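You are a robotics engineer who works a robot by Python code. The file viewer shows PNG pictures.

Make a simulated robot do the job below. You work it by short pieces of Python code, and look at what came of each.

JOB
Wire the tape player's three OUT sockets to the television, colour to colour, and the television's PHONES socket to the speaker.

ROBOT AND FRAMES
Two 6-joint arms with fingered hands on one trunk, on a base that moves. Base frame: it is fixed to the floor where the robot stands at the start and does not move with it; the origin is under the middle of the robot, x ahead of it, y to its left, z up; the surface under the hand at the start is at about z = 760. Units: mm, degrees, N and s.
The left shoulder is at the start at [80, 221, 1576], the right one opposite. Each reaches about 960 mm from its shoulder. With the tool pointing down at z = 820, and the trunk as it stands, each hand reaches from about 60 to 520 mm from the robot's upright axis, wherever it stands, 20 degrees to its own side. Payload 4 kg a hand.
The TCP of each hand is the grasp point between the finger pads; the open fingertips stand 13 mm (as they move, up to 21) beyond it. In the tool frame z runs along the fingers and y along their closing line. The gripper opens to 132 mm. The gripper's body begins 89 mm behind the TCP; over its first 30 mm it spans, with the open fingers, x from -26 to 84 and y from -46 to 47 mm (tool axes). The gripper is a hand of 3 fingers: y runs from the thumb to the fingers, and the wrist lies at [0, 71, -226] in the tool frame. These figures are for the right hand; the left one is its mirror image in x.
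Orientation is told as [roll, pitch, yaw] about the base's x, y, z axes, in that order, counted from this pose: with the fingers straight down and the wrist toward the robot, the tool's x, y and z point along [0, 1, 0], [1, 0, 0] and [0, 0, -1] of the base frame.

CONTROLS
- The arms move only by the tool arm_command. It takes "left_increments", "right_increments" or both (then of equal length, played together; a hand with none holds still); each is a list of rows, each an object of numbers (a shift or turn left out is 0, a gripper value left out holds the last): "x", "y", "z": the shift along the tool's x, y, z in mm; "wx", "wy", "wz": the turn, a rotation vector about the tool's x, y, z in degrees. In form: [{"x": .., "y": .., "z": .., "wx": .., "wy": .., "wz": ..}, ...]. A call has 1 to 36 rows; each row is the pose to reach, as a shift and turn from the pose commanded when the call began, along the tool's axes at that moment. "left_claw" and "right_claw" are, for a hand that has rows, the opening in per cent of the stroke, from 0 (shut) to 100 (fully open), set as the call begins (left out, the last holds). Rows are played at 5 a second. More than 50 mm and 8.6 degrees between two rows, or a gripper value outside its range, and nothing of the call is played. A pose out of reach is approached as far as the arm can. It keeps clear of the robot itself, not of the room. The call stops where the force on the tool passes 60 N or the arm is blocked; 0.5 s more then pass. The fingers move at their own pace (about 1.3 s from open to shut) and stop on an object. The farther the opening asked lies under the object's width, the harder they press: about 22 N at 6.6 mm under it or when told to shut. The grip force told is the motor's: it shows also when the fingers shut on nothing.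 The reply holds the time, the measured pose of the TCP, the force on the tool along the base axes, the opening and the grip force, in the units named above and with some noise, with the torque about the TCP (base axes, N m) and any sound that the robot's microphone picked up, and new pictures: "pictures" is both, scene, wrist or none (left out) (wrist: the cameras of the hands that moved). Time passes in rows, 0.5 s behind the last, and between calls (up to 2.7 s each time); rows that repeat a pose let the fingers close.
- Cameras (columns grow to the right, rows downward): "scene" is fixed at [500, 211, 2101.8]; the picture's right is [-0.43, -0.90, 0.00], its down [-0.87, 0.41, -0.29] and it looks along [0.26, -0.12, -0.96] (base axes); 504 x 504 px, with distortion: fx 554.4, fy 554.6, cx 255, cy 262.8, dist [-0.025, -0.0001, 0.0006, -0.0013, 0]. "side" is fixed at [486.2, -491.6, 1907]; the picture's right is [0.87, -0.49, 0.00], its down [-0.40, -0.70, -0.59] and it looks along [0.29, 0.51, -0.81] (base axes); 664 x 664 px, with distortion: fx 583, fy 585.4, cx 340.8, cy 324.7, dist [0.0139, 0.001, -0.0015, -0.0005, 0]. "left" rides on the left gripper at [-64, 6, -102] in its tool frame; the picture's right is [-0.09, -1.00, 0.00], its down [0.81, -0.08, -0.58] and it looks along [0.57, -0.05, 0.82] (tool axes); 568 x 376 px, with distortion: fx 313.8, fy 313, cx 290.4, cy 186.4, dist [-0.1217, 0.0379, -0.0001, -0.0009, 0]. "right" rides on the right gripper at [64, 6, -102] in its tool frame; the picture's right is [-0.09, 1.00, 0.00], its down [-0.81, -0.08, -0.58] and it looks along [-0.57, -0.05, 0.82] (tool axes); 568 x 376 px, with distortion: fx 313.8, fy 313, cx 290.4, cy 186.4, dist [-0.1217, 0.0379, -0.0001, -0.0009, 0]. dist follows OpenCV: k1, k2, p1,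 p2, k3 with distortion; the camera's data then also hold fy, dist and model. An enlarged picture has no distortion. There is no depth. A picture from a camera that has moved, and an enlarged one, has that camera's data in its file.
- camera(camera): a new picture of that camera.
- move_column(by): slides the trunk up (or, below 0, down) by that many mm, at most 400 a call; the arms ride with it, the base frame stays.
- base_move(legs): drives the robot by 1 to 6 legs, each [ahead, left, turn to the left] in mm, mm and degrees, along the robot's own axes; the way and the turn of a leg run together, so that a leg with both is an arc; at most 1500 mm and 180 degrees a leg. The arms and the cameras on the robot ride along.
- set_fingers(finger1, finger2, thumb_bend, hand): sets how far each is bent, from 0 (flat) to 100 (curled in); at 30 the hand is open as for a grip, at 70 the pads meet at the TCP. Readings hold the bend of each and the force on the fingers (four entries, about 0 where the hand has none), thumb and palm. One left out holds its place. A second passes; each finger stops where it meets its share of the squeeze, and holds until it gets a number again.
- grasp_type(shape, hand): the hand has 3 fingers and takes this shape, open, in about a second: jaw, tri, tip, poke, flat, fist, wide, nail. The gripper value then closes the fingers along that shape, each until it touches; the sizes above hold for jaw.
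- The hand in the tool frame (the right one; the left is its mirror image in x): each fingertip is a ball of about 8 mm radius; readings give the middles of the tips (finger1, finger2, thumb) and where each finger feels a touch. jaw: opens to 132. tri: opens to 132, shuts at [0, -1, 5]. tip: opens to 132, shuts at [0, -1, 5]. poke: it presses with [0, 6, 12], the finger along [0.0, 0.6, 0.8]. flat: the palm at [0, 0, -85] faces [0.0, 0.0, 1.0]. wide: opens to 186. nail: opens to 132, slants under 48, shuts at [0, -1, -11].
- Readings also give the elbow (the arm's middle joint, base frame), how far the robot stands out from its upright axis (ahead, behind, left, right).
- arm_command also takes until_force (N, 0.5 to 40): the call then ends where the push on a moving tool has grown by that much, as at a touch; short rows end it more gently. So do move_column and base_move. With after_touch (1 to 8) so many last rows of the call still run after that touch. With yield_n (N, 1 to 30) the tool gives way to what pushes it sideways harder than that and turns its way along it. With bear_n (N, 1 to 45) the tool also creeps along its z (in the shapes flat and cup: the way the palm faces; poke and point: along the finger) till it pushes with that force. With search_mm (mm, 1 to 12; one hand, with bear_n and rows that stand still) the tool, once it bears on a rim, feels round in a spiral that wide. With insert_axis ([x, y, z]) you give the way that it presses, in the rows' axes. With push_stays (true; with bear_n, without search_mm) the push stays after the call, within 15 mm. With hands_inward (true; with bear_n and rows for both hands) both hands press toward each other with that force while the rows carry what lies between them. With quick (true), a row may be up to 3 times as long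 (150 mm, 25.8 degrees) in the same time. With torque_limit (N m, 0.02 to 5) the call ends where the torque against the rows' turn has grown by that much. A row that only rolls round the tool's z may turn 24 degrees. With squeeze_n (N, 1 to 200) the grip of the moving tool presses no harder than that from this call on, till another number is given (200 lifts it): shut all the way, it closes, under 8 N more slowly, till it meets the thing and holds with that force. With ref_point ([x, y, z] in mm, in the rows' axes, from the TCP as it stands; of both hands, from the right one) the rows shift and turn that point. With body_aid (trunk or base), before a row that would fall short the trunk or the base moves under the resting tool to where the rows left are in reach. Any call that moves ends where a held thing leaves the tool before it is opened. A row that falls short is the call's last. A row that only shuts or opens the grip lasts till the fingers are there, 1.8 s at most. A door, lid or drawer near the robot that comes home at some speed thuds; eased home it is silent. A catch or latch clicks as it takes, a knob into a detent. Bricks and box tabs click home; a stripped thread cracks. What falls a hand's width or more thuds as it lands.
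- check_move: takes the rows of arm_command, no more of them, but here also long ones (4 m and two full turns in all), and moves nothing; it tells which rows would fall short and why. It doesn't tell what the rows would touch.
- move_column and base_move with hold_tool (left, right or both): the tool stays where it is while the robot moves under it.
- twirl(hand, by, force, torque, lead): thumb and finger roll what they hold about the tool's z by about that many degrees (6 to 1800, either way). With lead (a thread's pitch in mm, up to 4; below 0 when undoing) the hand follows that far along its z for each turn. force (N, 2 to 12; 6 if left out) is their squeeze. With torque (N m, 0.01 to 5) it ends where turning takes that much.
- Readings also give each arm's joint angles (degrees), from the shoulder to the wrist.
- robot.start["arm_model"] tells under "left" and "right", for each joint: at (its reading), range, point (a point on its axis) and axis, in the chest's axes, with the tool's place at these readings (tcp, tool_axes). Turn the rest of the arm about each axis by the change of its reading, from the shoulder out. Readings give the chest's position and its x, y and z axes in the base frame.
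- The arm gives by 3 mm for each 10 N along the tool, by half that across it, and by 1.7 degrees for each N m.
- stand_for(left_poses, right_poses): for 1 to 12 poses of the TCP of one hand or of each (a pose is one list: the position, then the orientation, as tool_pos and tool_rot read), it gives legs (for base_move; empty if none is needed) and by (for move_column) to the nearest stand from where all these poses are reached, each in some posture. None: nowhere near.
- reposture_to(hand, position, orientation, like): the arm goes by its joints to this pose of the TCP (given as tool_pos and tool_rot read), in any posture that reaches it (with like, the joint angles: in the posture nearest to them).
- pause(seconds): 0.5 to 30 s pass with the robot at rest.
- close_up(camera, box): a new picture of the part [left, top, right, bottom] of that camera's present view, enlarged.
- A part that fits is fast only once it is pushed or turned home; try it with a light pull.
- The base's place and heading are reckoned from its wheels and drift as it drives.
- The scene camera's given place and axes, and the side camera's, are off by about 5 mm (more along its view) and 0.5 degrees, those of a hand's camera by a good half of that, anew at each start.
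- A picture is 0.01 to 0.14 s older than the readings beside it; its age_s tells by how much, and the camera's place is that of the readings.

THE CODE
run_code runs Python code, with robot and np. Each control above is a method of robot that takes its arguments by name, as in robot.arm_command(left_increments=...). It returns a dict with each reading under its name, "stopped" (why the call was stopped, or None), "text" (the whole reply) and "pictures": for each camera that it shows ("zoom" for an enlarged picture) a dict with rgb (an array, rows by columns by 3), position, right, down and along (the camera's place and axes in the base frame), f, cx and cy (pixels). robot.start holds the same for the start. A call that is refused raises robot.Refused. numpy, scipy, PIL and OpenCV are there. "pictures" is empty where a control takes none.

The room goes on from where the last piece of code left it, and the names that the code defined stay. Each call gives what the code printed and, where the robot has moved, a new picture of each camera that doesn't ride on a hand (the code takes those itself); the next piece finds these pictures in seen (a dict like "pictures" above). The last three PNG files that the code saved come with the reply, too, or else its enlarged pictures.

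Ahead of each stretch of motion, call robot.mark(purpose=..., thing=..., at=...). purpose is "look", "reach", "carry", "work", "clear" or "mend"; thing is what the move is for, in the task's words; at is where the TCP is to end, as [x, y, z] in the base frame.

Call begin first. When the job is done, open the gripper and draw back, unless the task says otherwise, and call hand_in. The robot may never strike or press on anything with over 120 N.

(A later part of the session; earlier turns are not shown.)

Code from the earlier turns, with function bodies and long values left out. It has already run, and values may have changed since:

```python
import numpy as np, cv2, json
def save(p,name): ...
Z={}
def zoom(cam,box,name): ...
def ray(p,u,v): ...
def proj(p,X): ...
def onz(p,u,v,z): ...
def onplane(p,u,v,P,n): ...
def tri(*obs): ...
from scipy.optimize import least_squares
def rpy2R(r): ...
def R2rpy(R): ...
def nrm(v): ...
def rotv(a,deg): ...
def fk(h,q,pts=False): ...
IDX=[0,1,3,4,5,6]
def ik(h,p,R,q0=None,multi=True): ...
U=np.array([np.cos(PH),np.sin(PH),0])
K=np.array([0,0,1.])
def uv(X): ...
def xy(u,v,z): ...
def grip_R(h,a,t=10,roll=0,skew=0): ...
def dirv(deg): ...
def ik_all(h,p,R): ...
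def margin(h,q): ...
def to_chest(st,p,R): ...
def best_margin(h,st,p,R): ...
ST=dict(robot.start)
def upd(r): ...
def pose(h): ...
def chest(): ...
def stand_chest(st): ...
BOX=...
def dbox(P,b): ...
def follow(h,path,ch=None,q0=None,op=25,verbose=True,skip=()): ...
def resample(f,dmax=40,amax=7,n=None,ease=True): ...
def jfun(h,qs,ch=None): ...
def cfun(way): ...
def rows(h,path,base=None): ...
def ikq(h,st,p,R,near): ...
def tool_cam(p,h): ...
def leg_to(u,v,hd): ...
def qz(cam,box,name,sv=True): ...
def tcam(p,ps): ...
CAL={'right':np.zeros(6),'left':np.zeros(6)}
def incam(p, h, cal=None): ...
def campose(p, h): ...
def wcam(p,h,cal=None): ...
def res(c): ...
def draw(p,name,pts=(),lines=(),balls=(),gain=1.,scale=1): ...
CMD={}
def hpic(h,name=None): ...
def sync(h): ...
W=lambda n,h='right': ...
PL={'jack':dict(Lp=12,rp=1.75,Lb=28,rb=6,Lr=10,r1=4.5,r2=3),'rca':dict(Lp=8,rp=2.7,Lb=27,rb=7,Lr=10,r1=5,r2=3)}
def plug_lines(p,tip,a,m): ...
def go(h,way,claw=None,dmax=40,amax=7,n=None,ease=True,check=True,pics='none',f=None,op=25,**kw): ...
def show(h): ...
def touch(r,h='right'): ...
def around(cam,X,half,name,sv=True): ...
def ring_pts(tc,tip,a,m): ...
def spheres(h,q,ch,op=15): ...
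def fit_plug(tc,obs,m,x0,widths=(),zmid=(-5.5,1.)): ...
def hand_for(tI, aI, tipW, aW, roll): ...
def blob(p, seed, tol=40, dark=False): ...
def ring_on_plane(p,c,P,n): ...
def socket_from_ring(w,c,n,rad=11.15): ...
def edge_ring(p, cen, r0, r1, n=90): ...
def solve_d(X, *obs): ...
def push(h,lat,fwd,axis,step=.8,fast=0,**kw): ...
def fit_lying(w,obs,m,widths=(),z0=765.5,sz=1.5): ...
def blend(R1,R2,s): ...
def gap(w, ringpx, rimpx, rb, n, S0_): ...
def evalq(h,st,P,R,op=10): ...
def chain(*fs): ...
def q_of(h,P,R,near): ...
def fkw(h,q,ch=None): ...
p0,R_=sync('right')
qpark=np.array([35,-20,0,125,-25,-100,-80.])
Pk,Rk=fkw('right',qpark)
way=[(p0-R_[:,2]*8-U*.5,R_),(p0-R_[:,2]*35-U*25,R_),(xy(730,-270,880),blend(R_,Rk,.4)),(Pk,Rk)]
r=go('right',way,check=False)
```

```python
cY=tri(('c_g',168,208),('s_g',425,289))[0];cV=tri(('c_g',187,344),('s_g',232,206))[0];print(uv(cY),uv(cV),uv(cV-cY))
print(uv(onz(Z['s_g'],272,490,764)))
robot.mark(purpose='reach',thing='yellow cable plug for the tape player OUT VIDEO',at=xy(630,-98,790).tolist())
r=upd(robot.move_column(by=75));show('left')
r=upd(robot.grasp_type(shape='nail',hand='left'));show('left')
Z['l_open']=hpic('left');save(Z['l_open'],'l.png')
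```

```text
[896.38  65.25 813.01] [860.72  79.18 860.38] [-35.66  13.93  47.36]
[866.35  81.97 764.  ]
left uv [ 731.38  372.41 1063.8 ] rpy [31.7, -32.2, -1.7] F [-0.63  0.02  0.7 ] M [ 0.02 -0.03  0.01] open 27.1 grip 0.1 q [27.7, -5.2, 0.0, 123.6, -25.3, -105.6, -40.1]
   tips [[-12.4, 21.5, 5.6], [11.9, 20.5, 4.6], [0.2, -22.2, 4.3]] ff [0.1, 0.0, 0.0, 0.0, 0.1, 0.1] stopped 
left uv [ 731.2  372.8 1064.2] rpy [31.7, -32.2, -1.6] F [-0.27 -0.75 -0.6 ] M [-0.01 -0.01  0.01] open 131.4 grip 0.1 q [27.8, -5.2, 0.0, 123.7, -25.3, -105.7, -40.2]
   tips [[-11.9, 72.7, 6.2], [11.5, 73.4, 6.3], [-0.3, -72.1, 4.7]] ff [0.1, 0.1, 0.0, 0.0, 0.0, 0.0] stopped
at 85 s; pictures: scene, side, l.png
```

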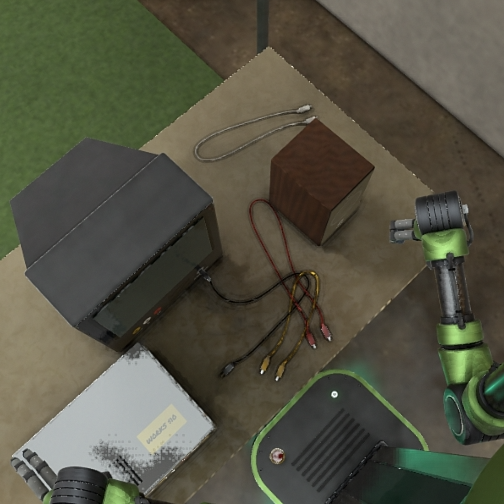

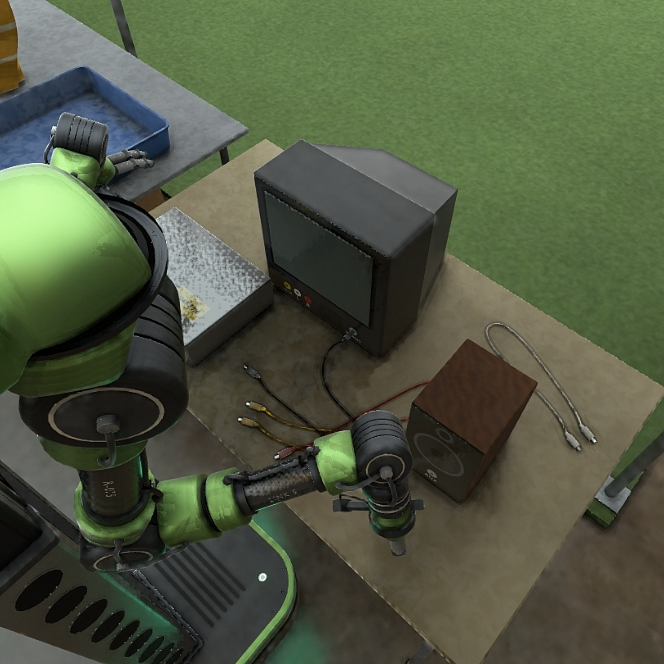

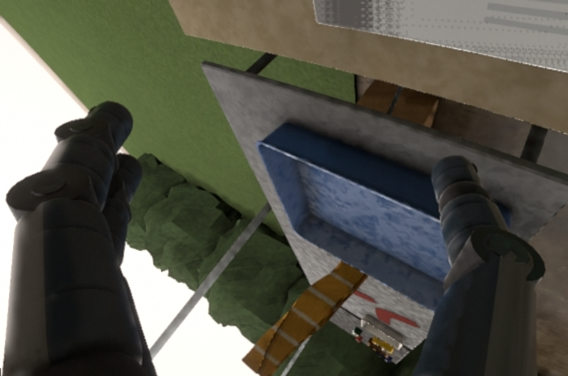

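```python
BOX['vcr']=([604,82,760],[863,435,860])
aY=dirv(112.6);Rg=grip_R('left',aY,10,-2);Pg=xy(629.4,-93,759)
qh=q_of('left',Pg+K*45,Rg,[-33,12,0,58,29,-103,58]);print(qh,q_of('left',Pg,Rg,qh))
q0=np.array(ST['left_joint angles'])
for via in ([-12,5,0,100,0,-100,5],[-15,0,0,95,5,-100,10],[-20,5,0,88,8,-100,15]):
    f=jfun('left',[via,qh]);path=resample(f,42,7.5);follow('left',path,op=60);
print(uv([p for p,R in path]).round().T)
```

```text
[ -34.09    8.13    0.     68.18   27.23 -104.77   60.67] [-34.1   11.9    0.    54.91  26.44 -96.29  56.32]
  left 20 rows; joint margin 10 at row 0 min|q6| 100 end [ -34.    8.   68.   27. -105.   61.] {'tv:tip': (-18, 8), 'tv:finger': (-19, 8), 'table:tip': (44, 19), 'table:finger': (53, 19)}
  left 19 rows; joint margin 10 at row 0 min|q6| 100 end [ -34.    8.   68.   27. -105.   61.] {'tv:tip': (31, 7), 'tv:finger': (30, 7), 'vcr:tip': (53, 9), 'vcr:finger': (50, 9), 'table:tip': (44, 18), 'table:finger': (53, 18)}
  left 20 rows; joint margin 10 at row 0 min|q6| 100 end [ -34.    8.   68.   27. -105.   61.] {'tv:tip': (8, 8), 'tv:finger': (6, 8), 'table:tip': (44, 19), 'table:finger': (53, 19)}
[[ 746.  771.  793.  812.  827.  838.  846.  849.  848.  843.  833.  818.  796.  770.  740.  709.  680.  653.  637.  629.]
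 [ 358.  329.  297.  264.  228.  192.  155.  117.   79.   42.    7.  -25.  -52.  -74.  -91. -101. -105. -102.  -97.  -93.]
 [1058. 1046. 1034. 1022. 1010.  997.  984.  971.  956.  941.  925.  907.  885.  865.  845.  830.  818.  809.  805.  804.]]
at 85 s; pictures: none, as the robot has not moved
```

```python
f=jfun('left',[[-8,-6,0,100,3,-100,10],qh]);path=resample(f,42,7.5);Q=follow('left',path,op=40);print(uv([p for p,R in path]).round().T)
S=[spheres('left',q,chest(),40) for q in Q];mn=min((dbox(uv(s[:,:3]),BOX[b])-s[:,3]).min() for s in S for b in('tv','vcr'));print(mn)
if mn>25:
    CMD['left']=None
    r=go('left',None,f=f,dmax=42,amax=7.5,claw=16,check=False)
    print(uv(sync('left')[0]))
    p=qz('left',[160,50,420,222],'l1',False)
    draw(incam(p,'left'),'o.png',gain=2,scale=2,balls=[(t,8) for t in ST['left_fingertips']])
```

```text
left 17 rows; joint margin 10 at row 0 min|q6| 100 end [ -34.    8.   68.   27. -105.   61.] {'vcr:tip': (20, 9), 'vcr:finger': (22, 9), 'table:tip': (43, 14), 'table:finger': (53, 16)}
[[ 744.  764.  780.  792.  799.  801.  798.  790.  776.  758.  738.  717.  695.  674.  652.  637.  629.]
 [ 356.  324.  291.  256.  221.  185.  151.  119.   89.   61.   34.    6.  -23.  -50.  -73.  -87.  -93.]
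 [1057. 1043. 1027. 1011.  992.  973.  952.  929.  906.  883.  860.  840.  823.  811.  805.  804.  804.]]
19.8309659253757
at 85 s; pictures: none, as the robot has not moved
```

```python
f=jfun('left',[[-14,-4,0,100,6,-102,16],qh]);path=resample(f,42,7.5);Q=follow('left',path,op=40)
S=[spheres('left',q,chest(),40) for q in Q];mn=min((dbox(uv(s[:,:3]),BOX[b])-s[:,3]).min() for s in S for b in('tv','vcr'));print(mn)
if mn>25:
    CMD['left']=None
    r=go('left',None,f=f,dmax=42,amax=7.5,claw=16,check=False)
    print(uv(sync('left')[0]))
    p=qz('left',[160,50,420,222],'l1',False)
    draw(incam(p,'left'),'o.png',gain=2,scale=2,balls=[(t,8) for t in ST['left_fingertips']])
```

```text
left 18 rows; joint margin 10 at row 0 min|q6| 102 end [ -34.    8.   68.   27. -105.   61.] {'tv:tip': (57, 6), 'tv:finger': (55, 6), 'vcr:tip': (57, 9), 'vcr:finger': (58, 9), 'table:tip': (44, 17), 'table:finger': (53, 17)}
55.19836002466562
left uv [629.43 -92.77 803.  ] rpy [10.1, -2.2, 42.3] F [0.23 0.34 0.  ] M [-0.02 -0.03  0.  ] open 20.8 grip 0.0 q [-34.7, 7.5, 0.0, 69.1, 27.1, -104.7, 61.1]
   tips [[-12.7, 17.9, -11.0], [11.9, 17.5, -10.5], [0.0, -19.9, -12.3]] ff [0.0, 0.1, 0.0, 0.0, 0.1, 0.0] stopped 
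   []
[628.77 -91.51 802.17]
at 90 s; pictures: scene, side, o.png
```

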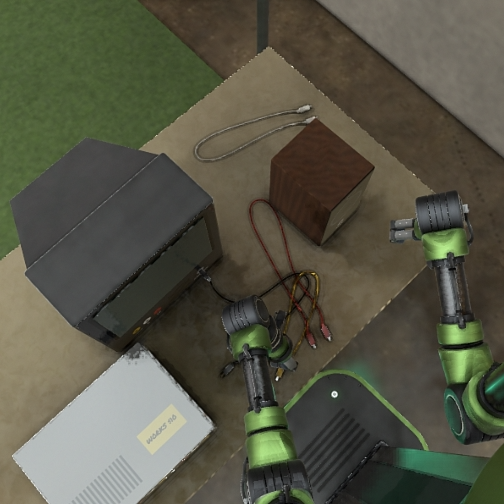

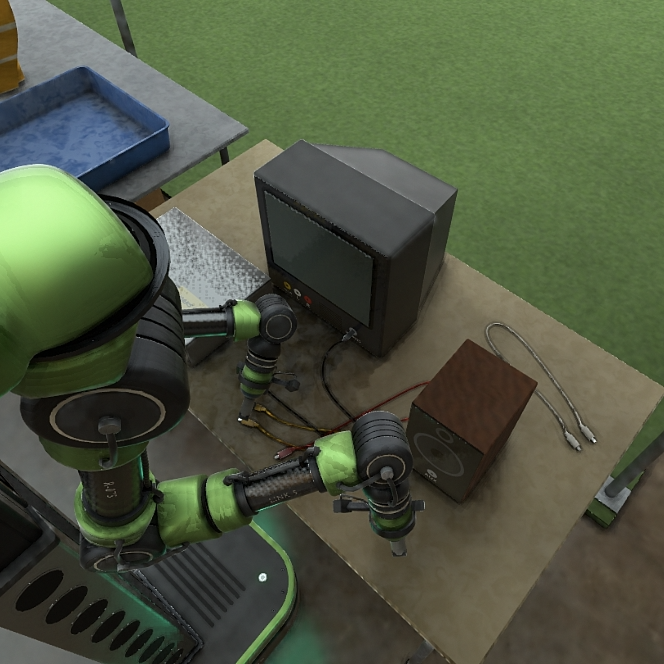

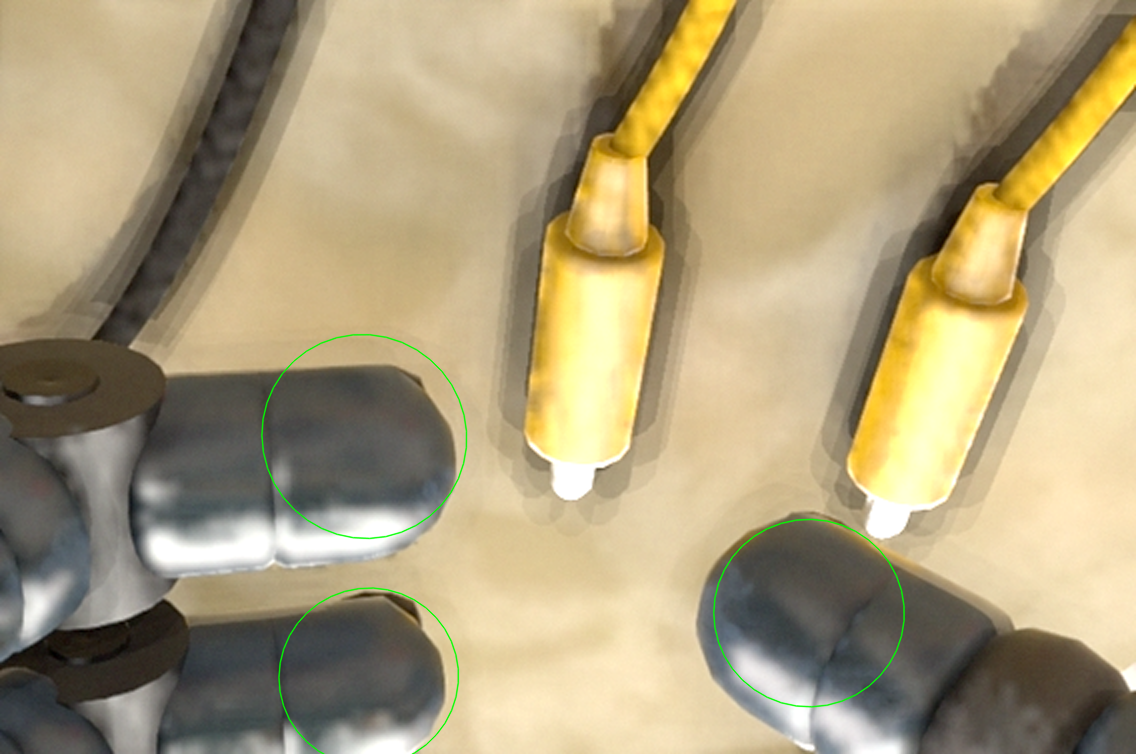

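```python
p=qz('left',[120,105,430,275],'l2',False);draw(incam(p,'left'),'o.png',gain=1.3,scale=2)
draw(incam(Z['r8'],'right'),'o2.png',gain=2,scale=2)
```

```text
at 90 s; pictures: o.png, o2.png
```

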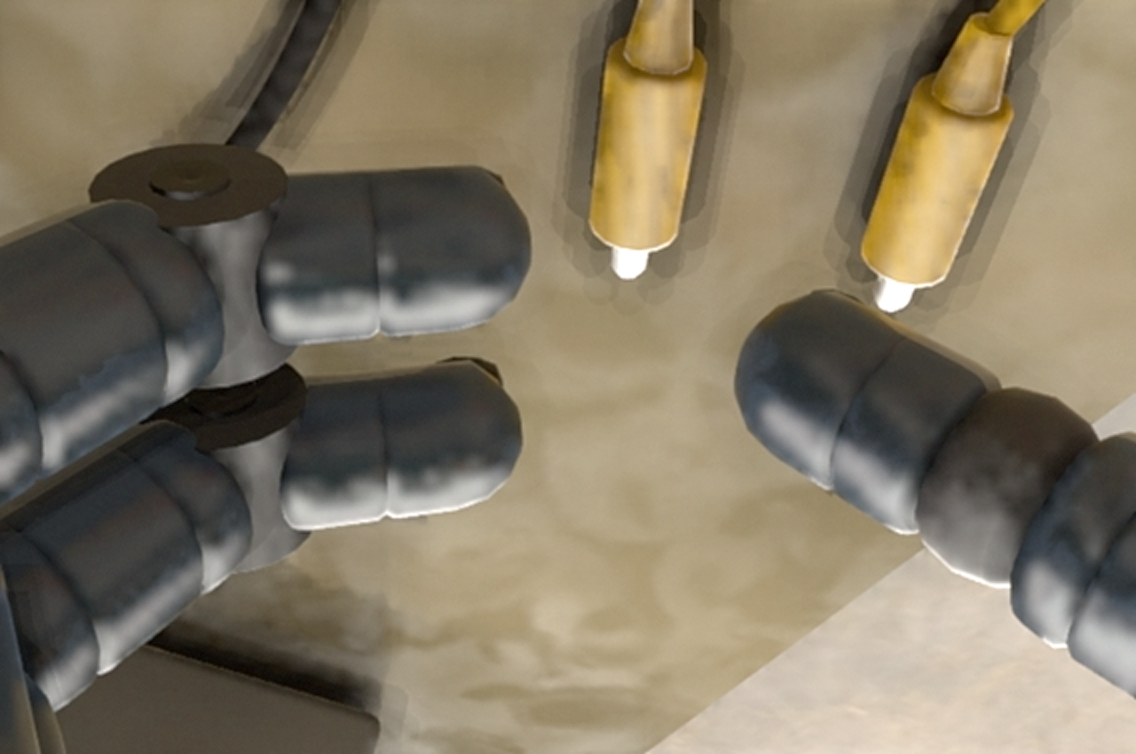

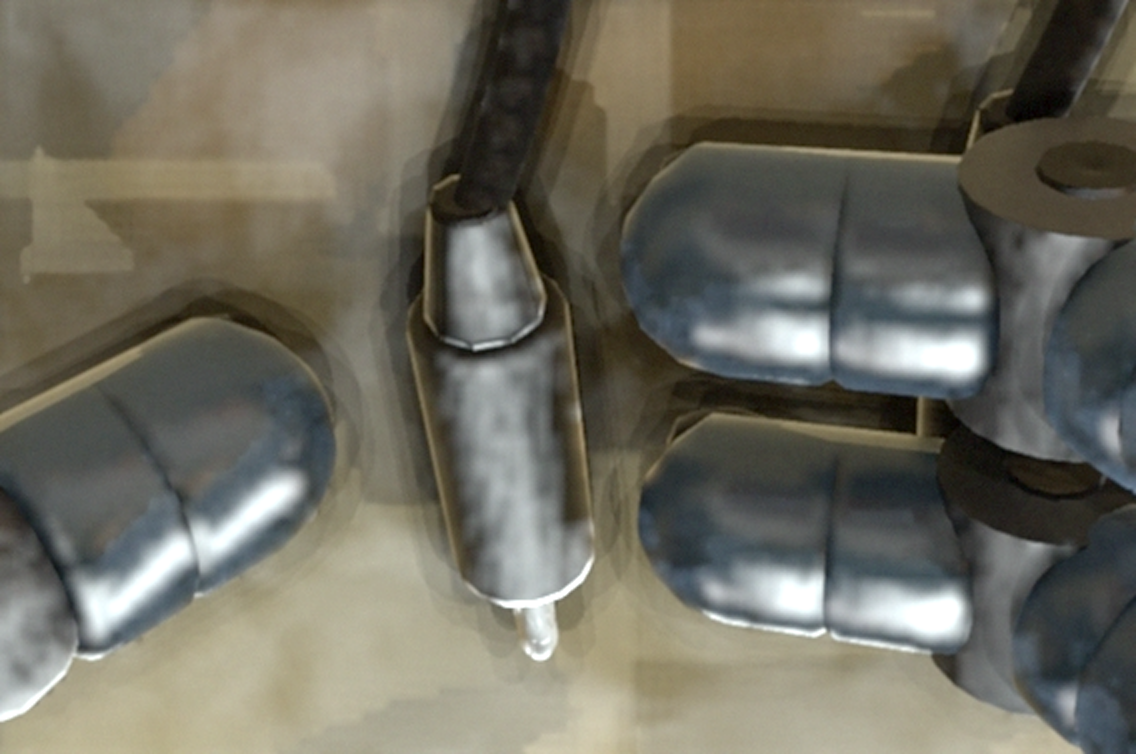

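```python
h2=lambda *a:(np.array(a,float)+.5)/2-.5
cor=[((831,383),(379,335),5.5),((826,633),(387,516),-18.5),((197,597),(833,490),-6),((1092,166),(191,178),22.5),((622,252),(531,246),12),((639,515),(522,434),-12),((335,445),(735,382),0),((700,143),(476,166),18.5),((200,317),(826,290),6)]
tc=incam(Z['r8'],'right');X=np.array([onplane(tc,*h2(*a_),[x,0,0],np.array([1.,0,0])) for a_,b_,x in cor])*[-1,1,1];ob=np.array([h2(*b_) for a_,b_,x in cor])
def res(c): return np.r_[((proj(incam(Z['l2'],'left',c),X)-ob)/1.5).ravel(),c[:3]/2.5,c[3:]/.3]
s=least_squares(res,np.zeros(6));print(s.x,s.fun.round(1));CAL['left']=s.x
w=W('l1','left')
zz=766.6
pts={'tip':(571,499,zz),'front top':(578,464,zz+6.8),'relief base top':(607,255,zz+4.6),'relief end top':(619,156,zz+3),'L':(537,330,zz),'R':(651,330,zz),'pinL':(552,478,zz),'pinR':(593,478,zz),'relL':(567,228,zz),'relR':(649,233,zz)}
Xs={k:onz(w,*h2(a_,b_),z) for k,(a_,b_,z) in pts.items()}
a=nrm((Xs['front top']-Xs['relief base top'])*[1,1,0]);b=np.cross(K,a)
for k,X_ in Xs.items(): print(k,uv(X_),'along %.1f side %.1f'%((X_-Xs['front top'])@a,(X_-Xs['front top'])@b))
```

```text
[-1.7  -0.01 -1.84  0.06 -0.07  0.  ] [ 0.5  0.4 -0.  -0.  -0.4 -0.2  0.1  0.2 -0.4 -0.7 -0.6 -0.4 -0.2 -0.  -0.6  0.1  1.6  0.6 -0.7 -0.  -0.7  0.2 -0.2  0. ]
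tip [617.8  -66.37 766.6 ] along 11.4 side 0.0
front top [621.99 -76.94 773.4 ] along 0.0 side 0.0
relief base top [ 631.74 -101.71  771.2 ] along -26.6 side -0.0
relief end top [ 635.63 -111.22  769.6 ] along -36.9 side -0.1
L [632.95 -86.92 766.6 ] along -13.3 side -6.5
R [621.62 -93.36 766.6 ] along -15.1 side 6.4
pinL [621.49 -68.25 766.6 ] along 8.3 side -2.7
pinR [617.01 -70.85 766.6 ] along 7.5 side 2.4
relL [ 635.89 -100.03  766.6 ] along -26.6 side -4.5
relR [ 627.93 -103.81  766.6 ] along -27.2 side 4.3
at 90 s; pictures: none, as the robot has not moved
```

```python
PL['rca']=dict(Lp=10.3,rp=2.5,Lb=26.6,rb=6.5,Lr=10,r1=4.5,r2=3)
obs=[h2(571,499),h2(578,464),h2(607,255),h2(619,156)]
tip,a=fit_lying(w,obs,PL['rca'],z0=766.3,sz=.7)
def grasp_pose(h,tip,a,m,t=9.5,roll=2,back=6.):
    s=1 if h=='right' else -1
    Rg=grip_R(h,a,t,roll*s);Pg=tip-a*(m['Lp']+back)-Rg@np.array([-12*s,-.5,-11]);Pg[2]=759;return Pg,Rg
Pg,Rg=grasp_pose('left',tip,a,PL['rca']);Pg+=Rg[:,1]*.8;print(uv(Pg))
def touchdown(h,Pg,Rg,**kw):
    sync(h);z=CMD[h][0][2]
    base=CMD[h];zs=[a_ for a_ in np.arange(z-4.9,749,-4.9) if a_>769]+list(np.arange(768,749,-2.5))
    path=[(np.r_[base[0][:2]+(Pg-base[0])[:2]*min(1,(i+1)/3),z_],blend(base[1],Rg,min(1,(i+1)/3))) for i,z_ in enumerate(zs)]
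    r=upd(robot.arm_command(**{h+'_increments':rows(h,path,base)},until_force=2,**kw));show(h);touch(r,h)
    r=upd(robot.arm_command(**{h+'_increments':[{},{}]},bear_n=5));show(h);touch(r,h);print(uv(sync(h)[0]))
robot.mark(purpose='reach',thing='yellow cable plug for the tape player OUT VIDEO',at=Pg.tolist())
touchdown('left',Pg,Rg)
LB=[170,110,390,256]
p=qz('left',LB,'l3',False);draw(incam(p,'left'),'o.png',gain=1.3,scale=2)
```

```text
tip [618.09 -67.47 766.69] dir 111.6 res [ 0.4 -0.5 -0.3 -0.6 -0.3 -0.2  0.2  0.9  0.6]
[629.41 -91.3  759.03]
left uv [630.63 -92.68 760.8 ] rpy [9.7, -1.9, 41.9] F [0.6  1.06 0.  ] M [0.03 0.02 0.  ] open 21.0 grip 0.1 q [-34.4, 10.9, 0.0, 56.9, 26.4, -97.0, 56.1]
   tips [[-12.7, 17.9, -11.0], [11.9, 17.5, -10.5], [0.0, -19.9, -12.3]] ff [0.1, 0.0, 0.1, 0.1, 0.2, 0.1] stopped stopped in row 13 (left hand): the force on the tool changed by as much as was asked; the commanded pose now lies on the row's line, as far along as t
   []
left uv [629.   -92.19 759.3 ] rpy [9.5, -1.7, 41.7] F [-3.42 -0.03  7.5 ] M [-0.07  0.09 -0.03] open 21.6 grip 0.0 q [-34.3, 11.1, 0.0, 56.3, 26.5, -96.8, 55.7]
   tips [[-12.7, 17.9, -11.0], [11.9, 17.5, -10.5], [0.9, -20.2, -13.0]] ff [0.6, 0.0, 0.1, 0.1, 6.9, 0.1] stopped 
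   ['left_mean force: [-1.41, -0.66, 4.87]', 'left_touch: [[-16.0, 13.3, -3.1], -, [-4.8, -17.6, -2.2]]']
[629.34 -93.22 758.27]
at 94 s; pictures: scene, side, o.png
```

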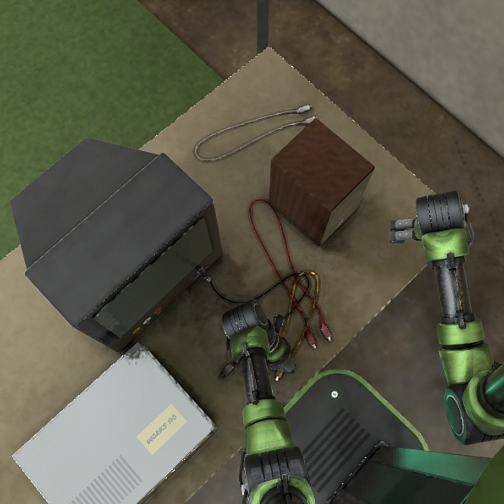

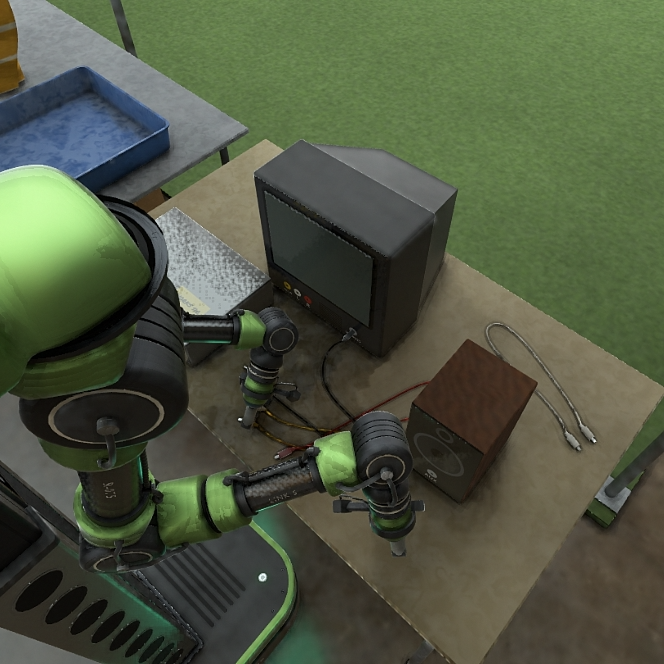

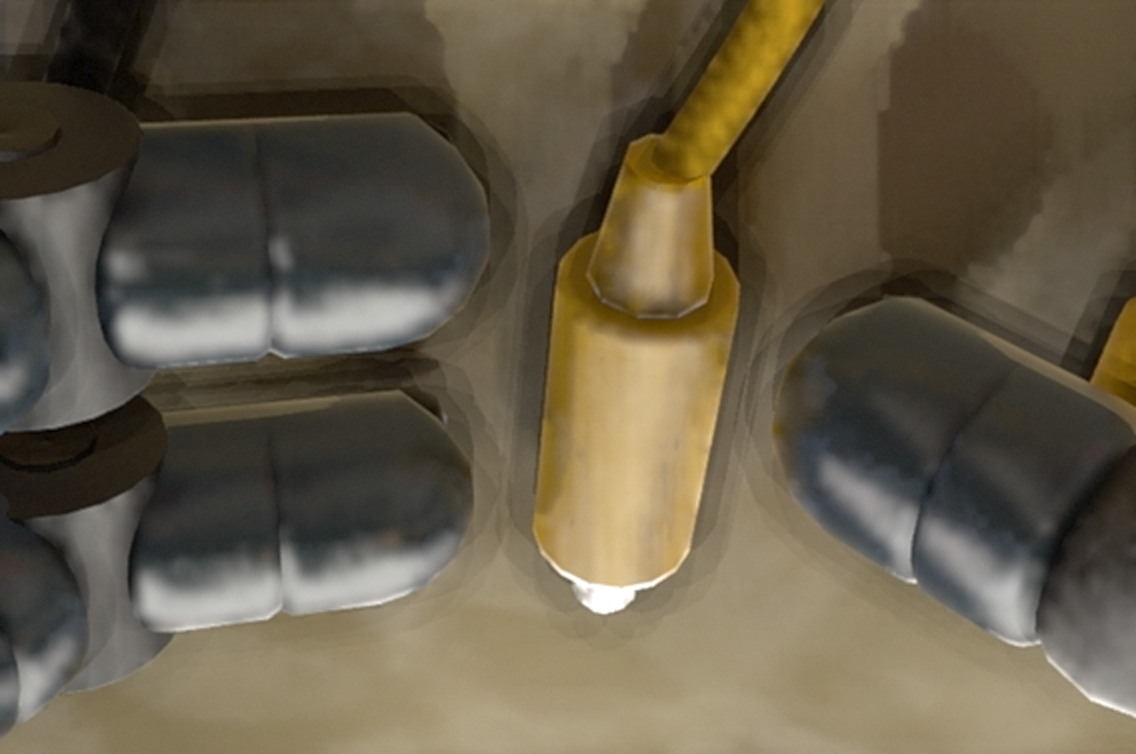

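```python
def fitI(n,h,px,m,zmid=(-7.3,1.)):
    s=1 if h=='right' else -1
    t,a_=fit_plug(incam(Z[n],h),[h2(*q) for q in px],PL[m],[-31*s,0,-5,-s],zmid=zmid)
    fr=t-a_*PL[m]['Lp'];print('   front finger %.1f behind the face; rear finger %.1f beyond the rim'%((fr-np.array([-12*s,10,-11]))@a_,(fr-a_*PL[m]['Lb']-np.array([12*s,10,-11]))@a_));return t,a_
fitI('r24','right',[(517,652),(513,595),(463,322),(449,193)],'jack')
t_,a_=fitI('l3','left',[(603,613),(609,587),(648,317),(667,183)],'rca')
bk=(t_-a_*10.3-np.array([12,10,-11]))@a_
if 5<bk<7.3:
    r=upd(robot.arm_command(left_increments=[{}]*5,left_claw=0,squeeze_n=22,bear_n=4));show('left');touch(r,'left')
    p=qz('left',LB,'l4',False);draw(incam(p,'left'),'o.png',gain=1.3,scale=2)
```

```text
tip [-31.61  -0.39  -3.12] nose-down 8.2 yaw 0.4 mid [ 0.  -0.6 -7.7] res [ 0.8  0.2 -1.3 -0.1  1.5 -0.9 -0.9  0.8 -0.4]
   front finger 6.5 behind the face; rear finger 2.2 beyond the rim
tip [28.2  -0.91 -3.68] nose-down 8.4 yaw 0.5 mid [ 0.   -1.13 -7.83] res [ 0.4  0.6 -0.3 -0.7 -0.1 -0.6  0.   0.6 -0.5]
   front finger 6.7 behind the face; rear finger 3.8 beyond the rim
left uv [630.09 -91.84 760.3 ] rpy [9.7, -1.9, 41.8] F [-0.12  0.26  2.8 ] M [-0.01  0.    0.  ] open 7.2 grip 20.5 q [-34.3, 11.1, 0.0, 56.2, 26.4, -96.7, 55.7]
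   tips [[-11.8, 9.2, -10.9], [11.3, 11.2, -12.0], [-0.4, -11.0, -13.8]] ff [9.6, 6.3, 0.0, 0.0, 12.8, 0.0] stopped 
   ['left_mean force: [-0.58, -0.42, 3.3]', 'left_touch: [[-10.6, 5.4, -8.0], [9.1, 5.0, -6.4], [-0.1, -5.9, -10.9]]']
at 95 s; pictures: scene, side, o.png
```

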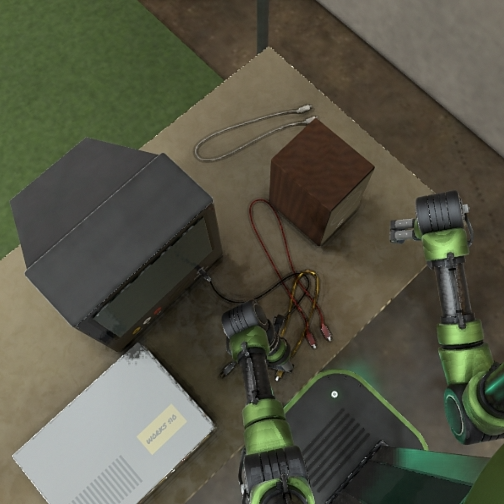

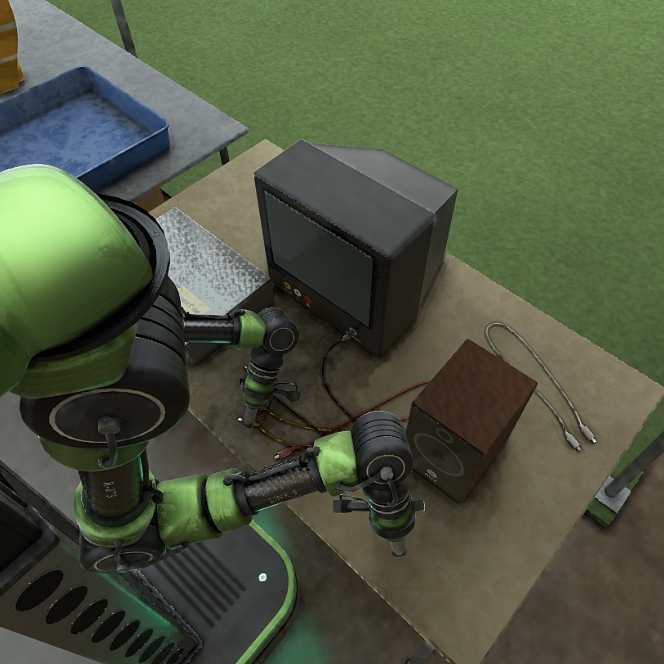

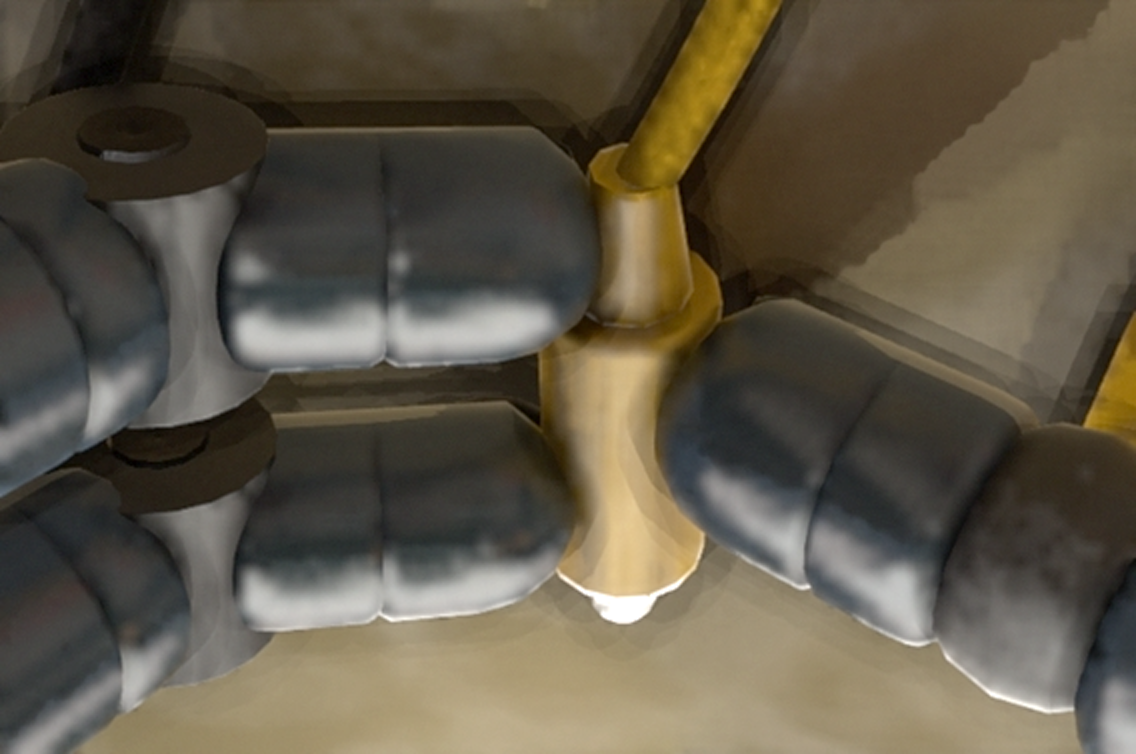

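```python
p0,R_=sync('left')
robot.mark(purpose='carry',thing='yellow cable plug to the tape player OUT VIDEO',at=xy(565,121,803).tolist())
r=go('left',[(p0+K*18+a*4,R_)],dmax=7,check=False)
p=qz('left',LB,'l5',False);draw(incam(p,'left'),'o.png',gain=1.3,scale=2)
```

```text
left uv [628.42 -89.11 776.2 ] rpy [9.7, -1.9, 41.8] F [-0.45 -0.37 -0.4 ] M [ 0.02 -0.01  0.  ] open 7.3 grip 22.3 q [-33.9, 8.8, 0.0, 62.5, 26.5, -100.4, 57.2]
   tips [[-11.8, 9.2, -10.9], [11.3, 11.2, -12.0], [-0.5, -9.3, -15.4]] ff [9.4, 8.8, 0.0, 0.0, 15.8, 0.1] stopped 
   ['left_touch: [[-9.8, 5.6, -9.7], [10.4, 5.2, -7.9], [0.4, -4.4, -12.2]]']
at 97 s; pictures: scene, side, o.png
```

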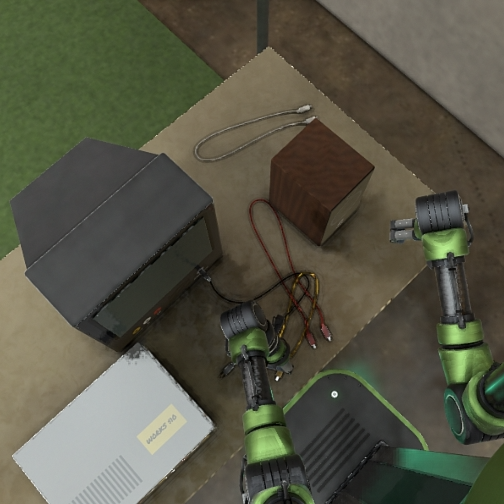

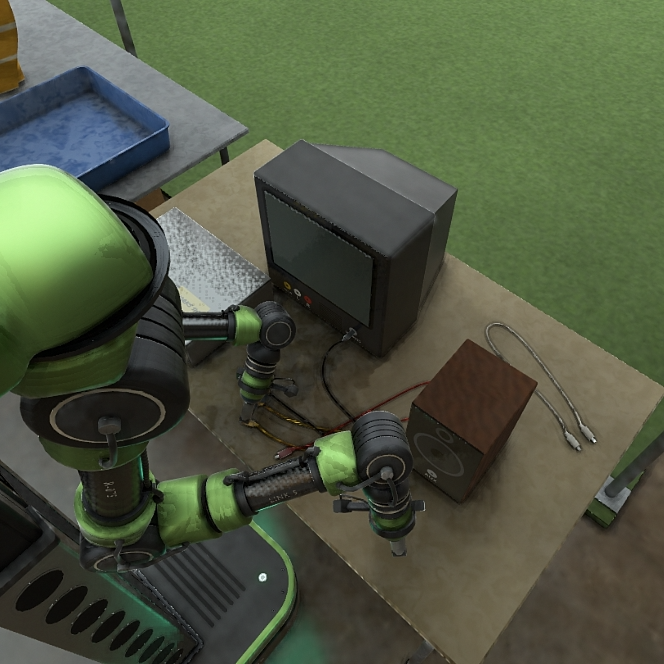

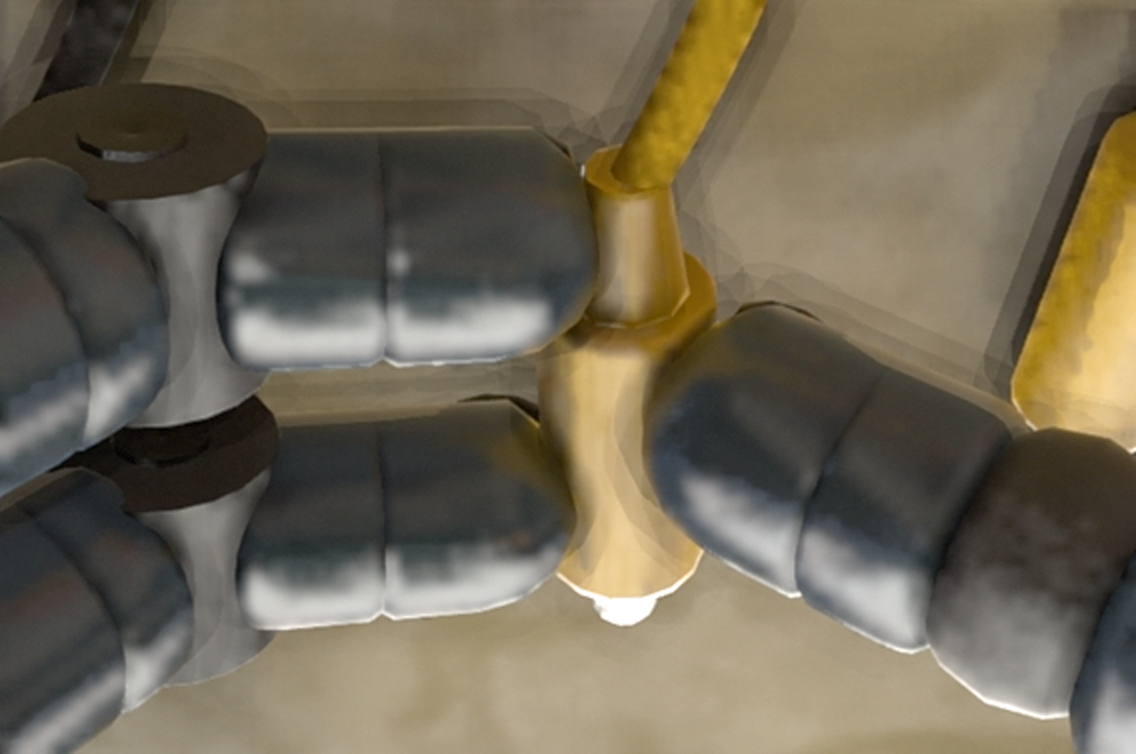

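```python
tI,aI=fitI('l5','left',[(624,626),(624,599),(630,324),(632,195)],'rca')
UV_=dirv(-1.5);SvY=xy(606,122,804)
Pp,Rp=hand_for(tI,aI,SvY-UV_*25,UV_,-25);p0,R_=sync('left')
way=[(xy(595,-25,785),blend(R_,Rp,.25)),(xy(560,50,795),blend(R_,Rp,.62)),(Pp,Rp)]
path=resample(cfun([(p0,R_)]+way),22,6);follow('left',path,op=8)
print('pin clearance',min(dbox(uv(P+R@tI),BOX['vcr']) for P,R in path))
robot.mark(purpose='carry',thing='yellow cable plug to the tape player OUT VIDEO',at=Pp.tolist())
r=go('left',way,dmax=22,amax=6,check=False)
p=qz('left',[170,130,410,290],'l6',False);draw(incam(p,'left'),'o.png',gain=1.3,scale=2)
around('scene',SvY-U*15,14,'c_g');around('scene',xy(680,-170,765),75,'c_t');
```

```text
tip [29.6  -2.65 -3.63] nose-down 7.3 yaw -4.6 mid [ 0.   -0.24 -7.45] res [-0.1  0.5  0.2 -0.8 -0.1  0.6  0.1 -0.3 -0.1]
   front finger 9.1 behind the face; rear finger 6.2 beyond the rim
  left 22 rows; joint margin 7 at row 5 min|q6| 62 end [  9. -30. 102. -15. -62. -95.] {'vcr:tip': (29, 16), 'vcr:finger': (28, 16), 'table:tip': (16, 0), 'table:finger': (26, 0)}
pin clearance 22.99143312438889
left uv [549.99 120.24 797.6 ] rpy [9.7, -24.2, -76.3] F [-0.33  0.55 -0.6 ] M [ 0.02 -0.01  0.03] open 7.2 grip 22.2 q [8.5, -30.9, 0.0, 103.3, -15.5, -61.7, -93.7]
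   tips [[-11.8, 9.2, -10.9], [11.3, 11.2, -12.0], [-0.5, -9.3, -15.4]] ff [9.5, 9.4, 0.0, 0.0, 16.2, 0.0] stopped 
   ['left_touch: [[-10.3, 4.9, -8.8], [10.5, 5.2, -6.6], [0.0, -4.9, -10.9]]']
at 101 s; pictures: scene, side, o.png, c_g.png, c_t.png
```

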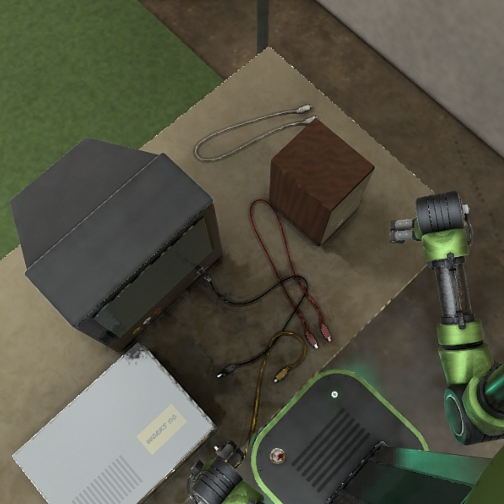

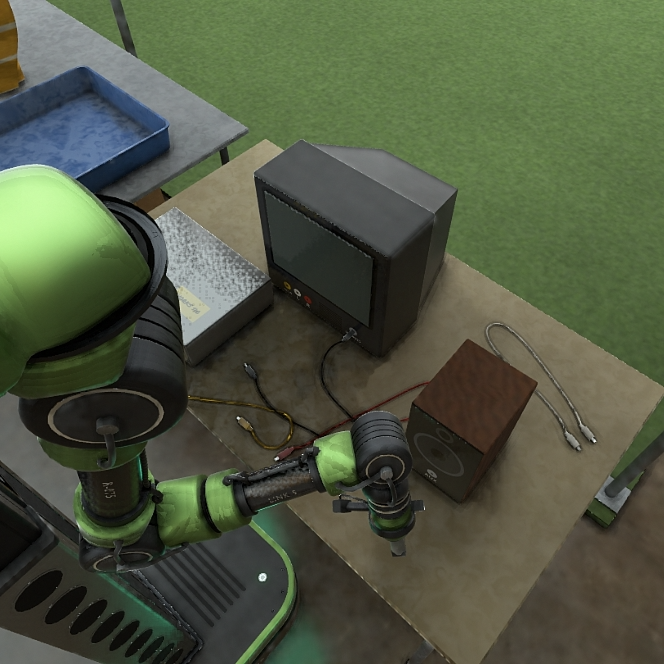

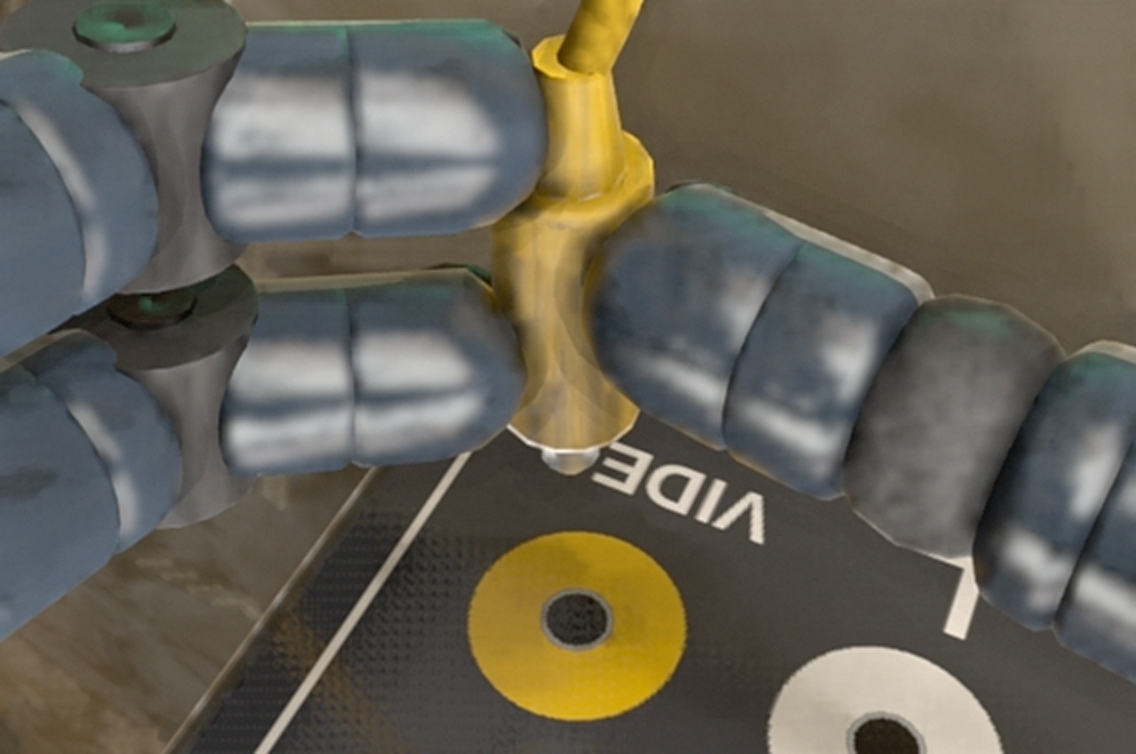

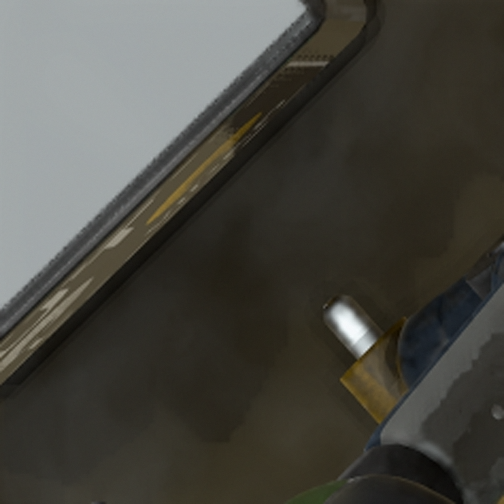

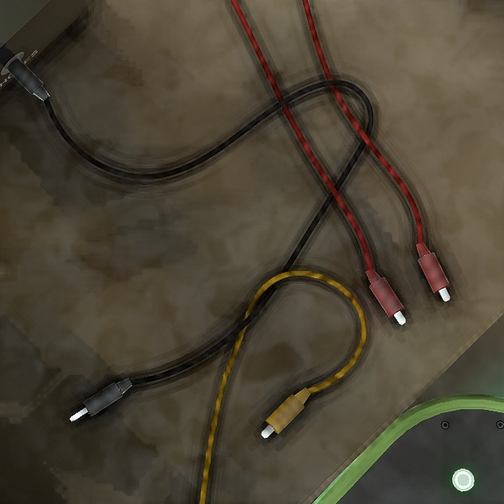

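```python
def align(h,n,hole,pinend,ringr,axis,tI,aI,m,extra=()):
    # hole, pinend: pixels in the doubled picture; pinend is the lowest point of the pin's outline
    w=W(n,h);hp=h2(*hole);c=edge_ring(Z[n],hp+[0,2],*ringr);Sw,e=socket_from_ring(w,c,axis,11.5);Sw=onplane(w,*hp,Sw,axis)
    P,R=campose(Z[n],h);tc=P+R@(tI-aI*PL[m]['rp']);dist=np.linalg.norm(tc-w['position'])
    pe=h2(*pinend);rpx=proj(w,[tc+PL[m]['rp']*nrm(np.cross(w['right'],tc-w['position']))])[0]-proj(w,[tc])[0];rpx=np.linalg.norm(rpx)
    pc=pe-[0,rpx];o,dd=ray(w,*pc);t2=o+dd*dist
    d1=uv(Sw-t2);print('socket',uv(Sw),'fit %.2f n=%d'%(e,len(c)),'d by plug fit',d1,'plug axis',uv(R@aI))
    if extra:
        d2=solve_d(Sw,(w,pc,hp,2),*extra);print('tip centre in tool',R.T@(Sw-xy(*d2)-P),'vs',tI-aI*PL[m]['rp']);return d1,d2,Sw
    return d1,d1,Sw
d1,d2,Sw=align('left','l6',(577,620),(570,474),(35,62),UV_,tI,aI,'rca',[(Z['c_g'],(343,316),(205,168),1)])
w=W('l6','left');print('W socket',uv(onplane(w,*h2(888,741),Sw,UV_)))
```

```text
socket [601.9  123.75 805.22] fit 0.04 n=90 d by plug fit [25.1   1.42  1.78] plug axis [ 1.   -0.02  0.  ]
d [29.92  0.77  0.75] res [-0.42 -0.28 -0.92  0.42]
tip centre in tool [22.42 -2.05 -5.65] vs [27.13 -2.45 -3.95]
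W socket [602.78 157.28 804.64]
at 101 s; pictures: none, as the robot has not moved
```

```python
def align(h,n,hole,pinend,ringr,axis,tI,aI,m,extra=(),rad=11.5,Sprior=None):
    w=W(n,h);hp=h2(*hole)
    if ringr:
        c=edge_ring(Z[n],hp+[0,2],*ringr);Sw,e=socket_from_ring(w,c,axis,rad);Sw=onplane(w,*hp,Sw,axis)
    else: Sw=onplane(w,*hp,Sprior,axis);e=0;c=[]
    P,R=campose(Z[n],h);tc=P+R@(tI-aI*PL[m]['rp']);dist=np.linalg.norm(tc-w['position'])
    pe=h2(*pinend);rpx=np.linalg.norm(proj(w,[tc+PL[m]['rp']*nrm(np.cross(w['right'],tc-w['position']))])[0]-proj(w,[tc])[0])
    pc=pe-[0,rpx];o,dd=ray(w,*pc);t2=o+dd*dist;ds=nrm(Sw-o)
    print('socket',uv(Sw),'fit %.2f n=%d'%(e,len(c)),'d by plug fit',uv(Sw-t2),'plug axis',uv(R@aI))
    def res(x):
        S=Sw+ds*x[0];t=t2+dd*x[1];r=[x[0]/2.,x[1]/1.5]
        for p,a_,b_,sg in extra:
            q=proj(p,[t,S]);sc=np.linalg.norm(proj(p,[S+p['right']])[0]-q[1]);r+=list((q[1]-q[0]-(np.array(b_)-a_))/sc/sg)
        return np.array(r)
    s=least_squares(res,[0,0]);S=Sw+ds*s.x[0];t=t2+dd*s.x[1];print('depth corr',s.x,'res',s.fun.round(1),'socket',uv(S),'d',uv(S-t))
    return S-t,S
d,Sw=align('left','l6',(577,620),(570,474),(35,62),UV_,tI,aI,'rca',[(Z['c_g'],(343,316),(205,168),.4)])
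cg=Z['c_g'];print('scene: pin dir',uv(nrm(onz(cg,331,300,803)-onz(cg,372,356,803))),'vcr edge',uv(nrm(onz(cg,5,328,860)-onz(cg,313,22,860))))
p0,R_=sync('left');r=go('left',[(p0+d-UV_*(2.5+4.5),R_)],dmax=9,check=False)
LZ=[228,180,348,260]
p=qz('left',LZ,'l7',False);draw(incam(p,'left'),'o.png',gain=1.3,scale=2);around('scene',SvY-U*5,12,'c_g');
```

```text
socket [601.9  123.75 805.22] fit 0.04 n=90 d by plug fit [25.1   1.42  1.78] plug axis [ 1.   -0.02  0.  ]
depth corr [ 3.44 -1.93] res [ 1.7 -1.3  0.   0.4] socket [604.75 122.94 803.47] d [29.41  0.06 -1.11]
scene: pin dir [ 0.99 -0.12 -0.  ] vcr edge [0.02 1.   0.  ]
left uv [571.07 120.55 797.5 ] rpy [9.2, -24.4, -76.6] F [-1.16  0.32 -0.3 ] M [-0.02  0.04  0.01] open 7.3 grip 22.2 q [7.8, -27.5, 0.0, 101.4, -15.1, -63.6, -94.0]
   tips [[-11.8, 9.2, -10.9], [11.3, 11.2, -12.0], [-0.5, -9.3, -15.4]] ff [9.5, 9.4, 0.0, 0.0, 16.3, 0.1] stopped 
   ['left_touch: [[-10.0, 4.4, -8.9], [9.7, 5.1, -7.0], [-0.7, -5.3, -10.8]]']
at 103 s; pictures: scene, side, o.png, c_g.png
```

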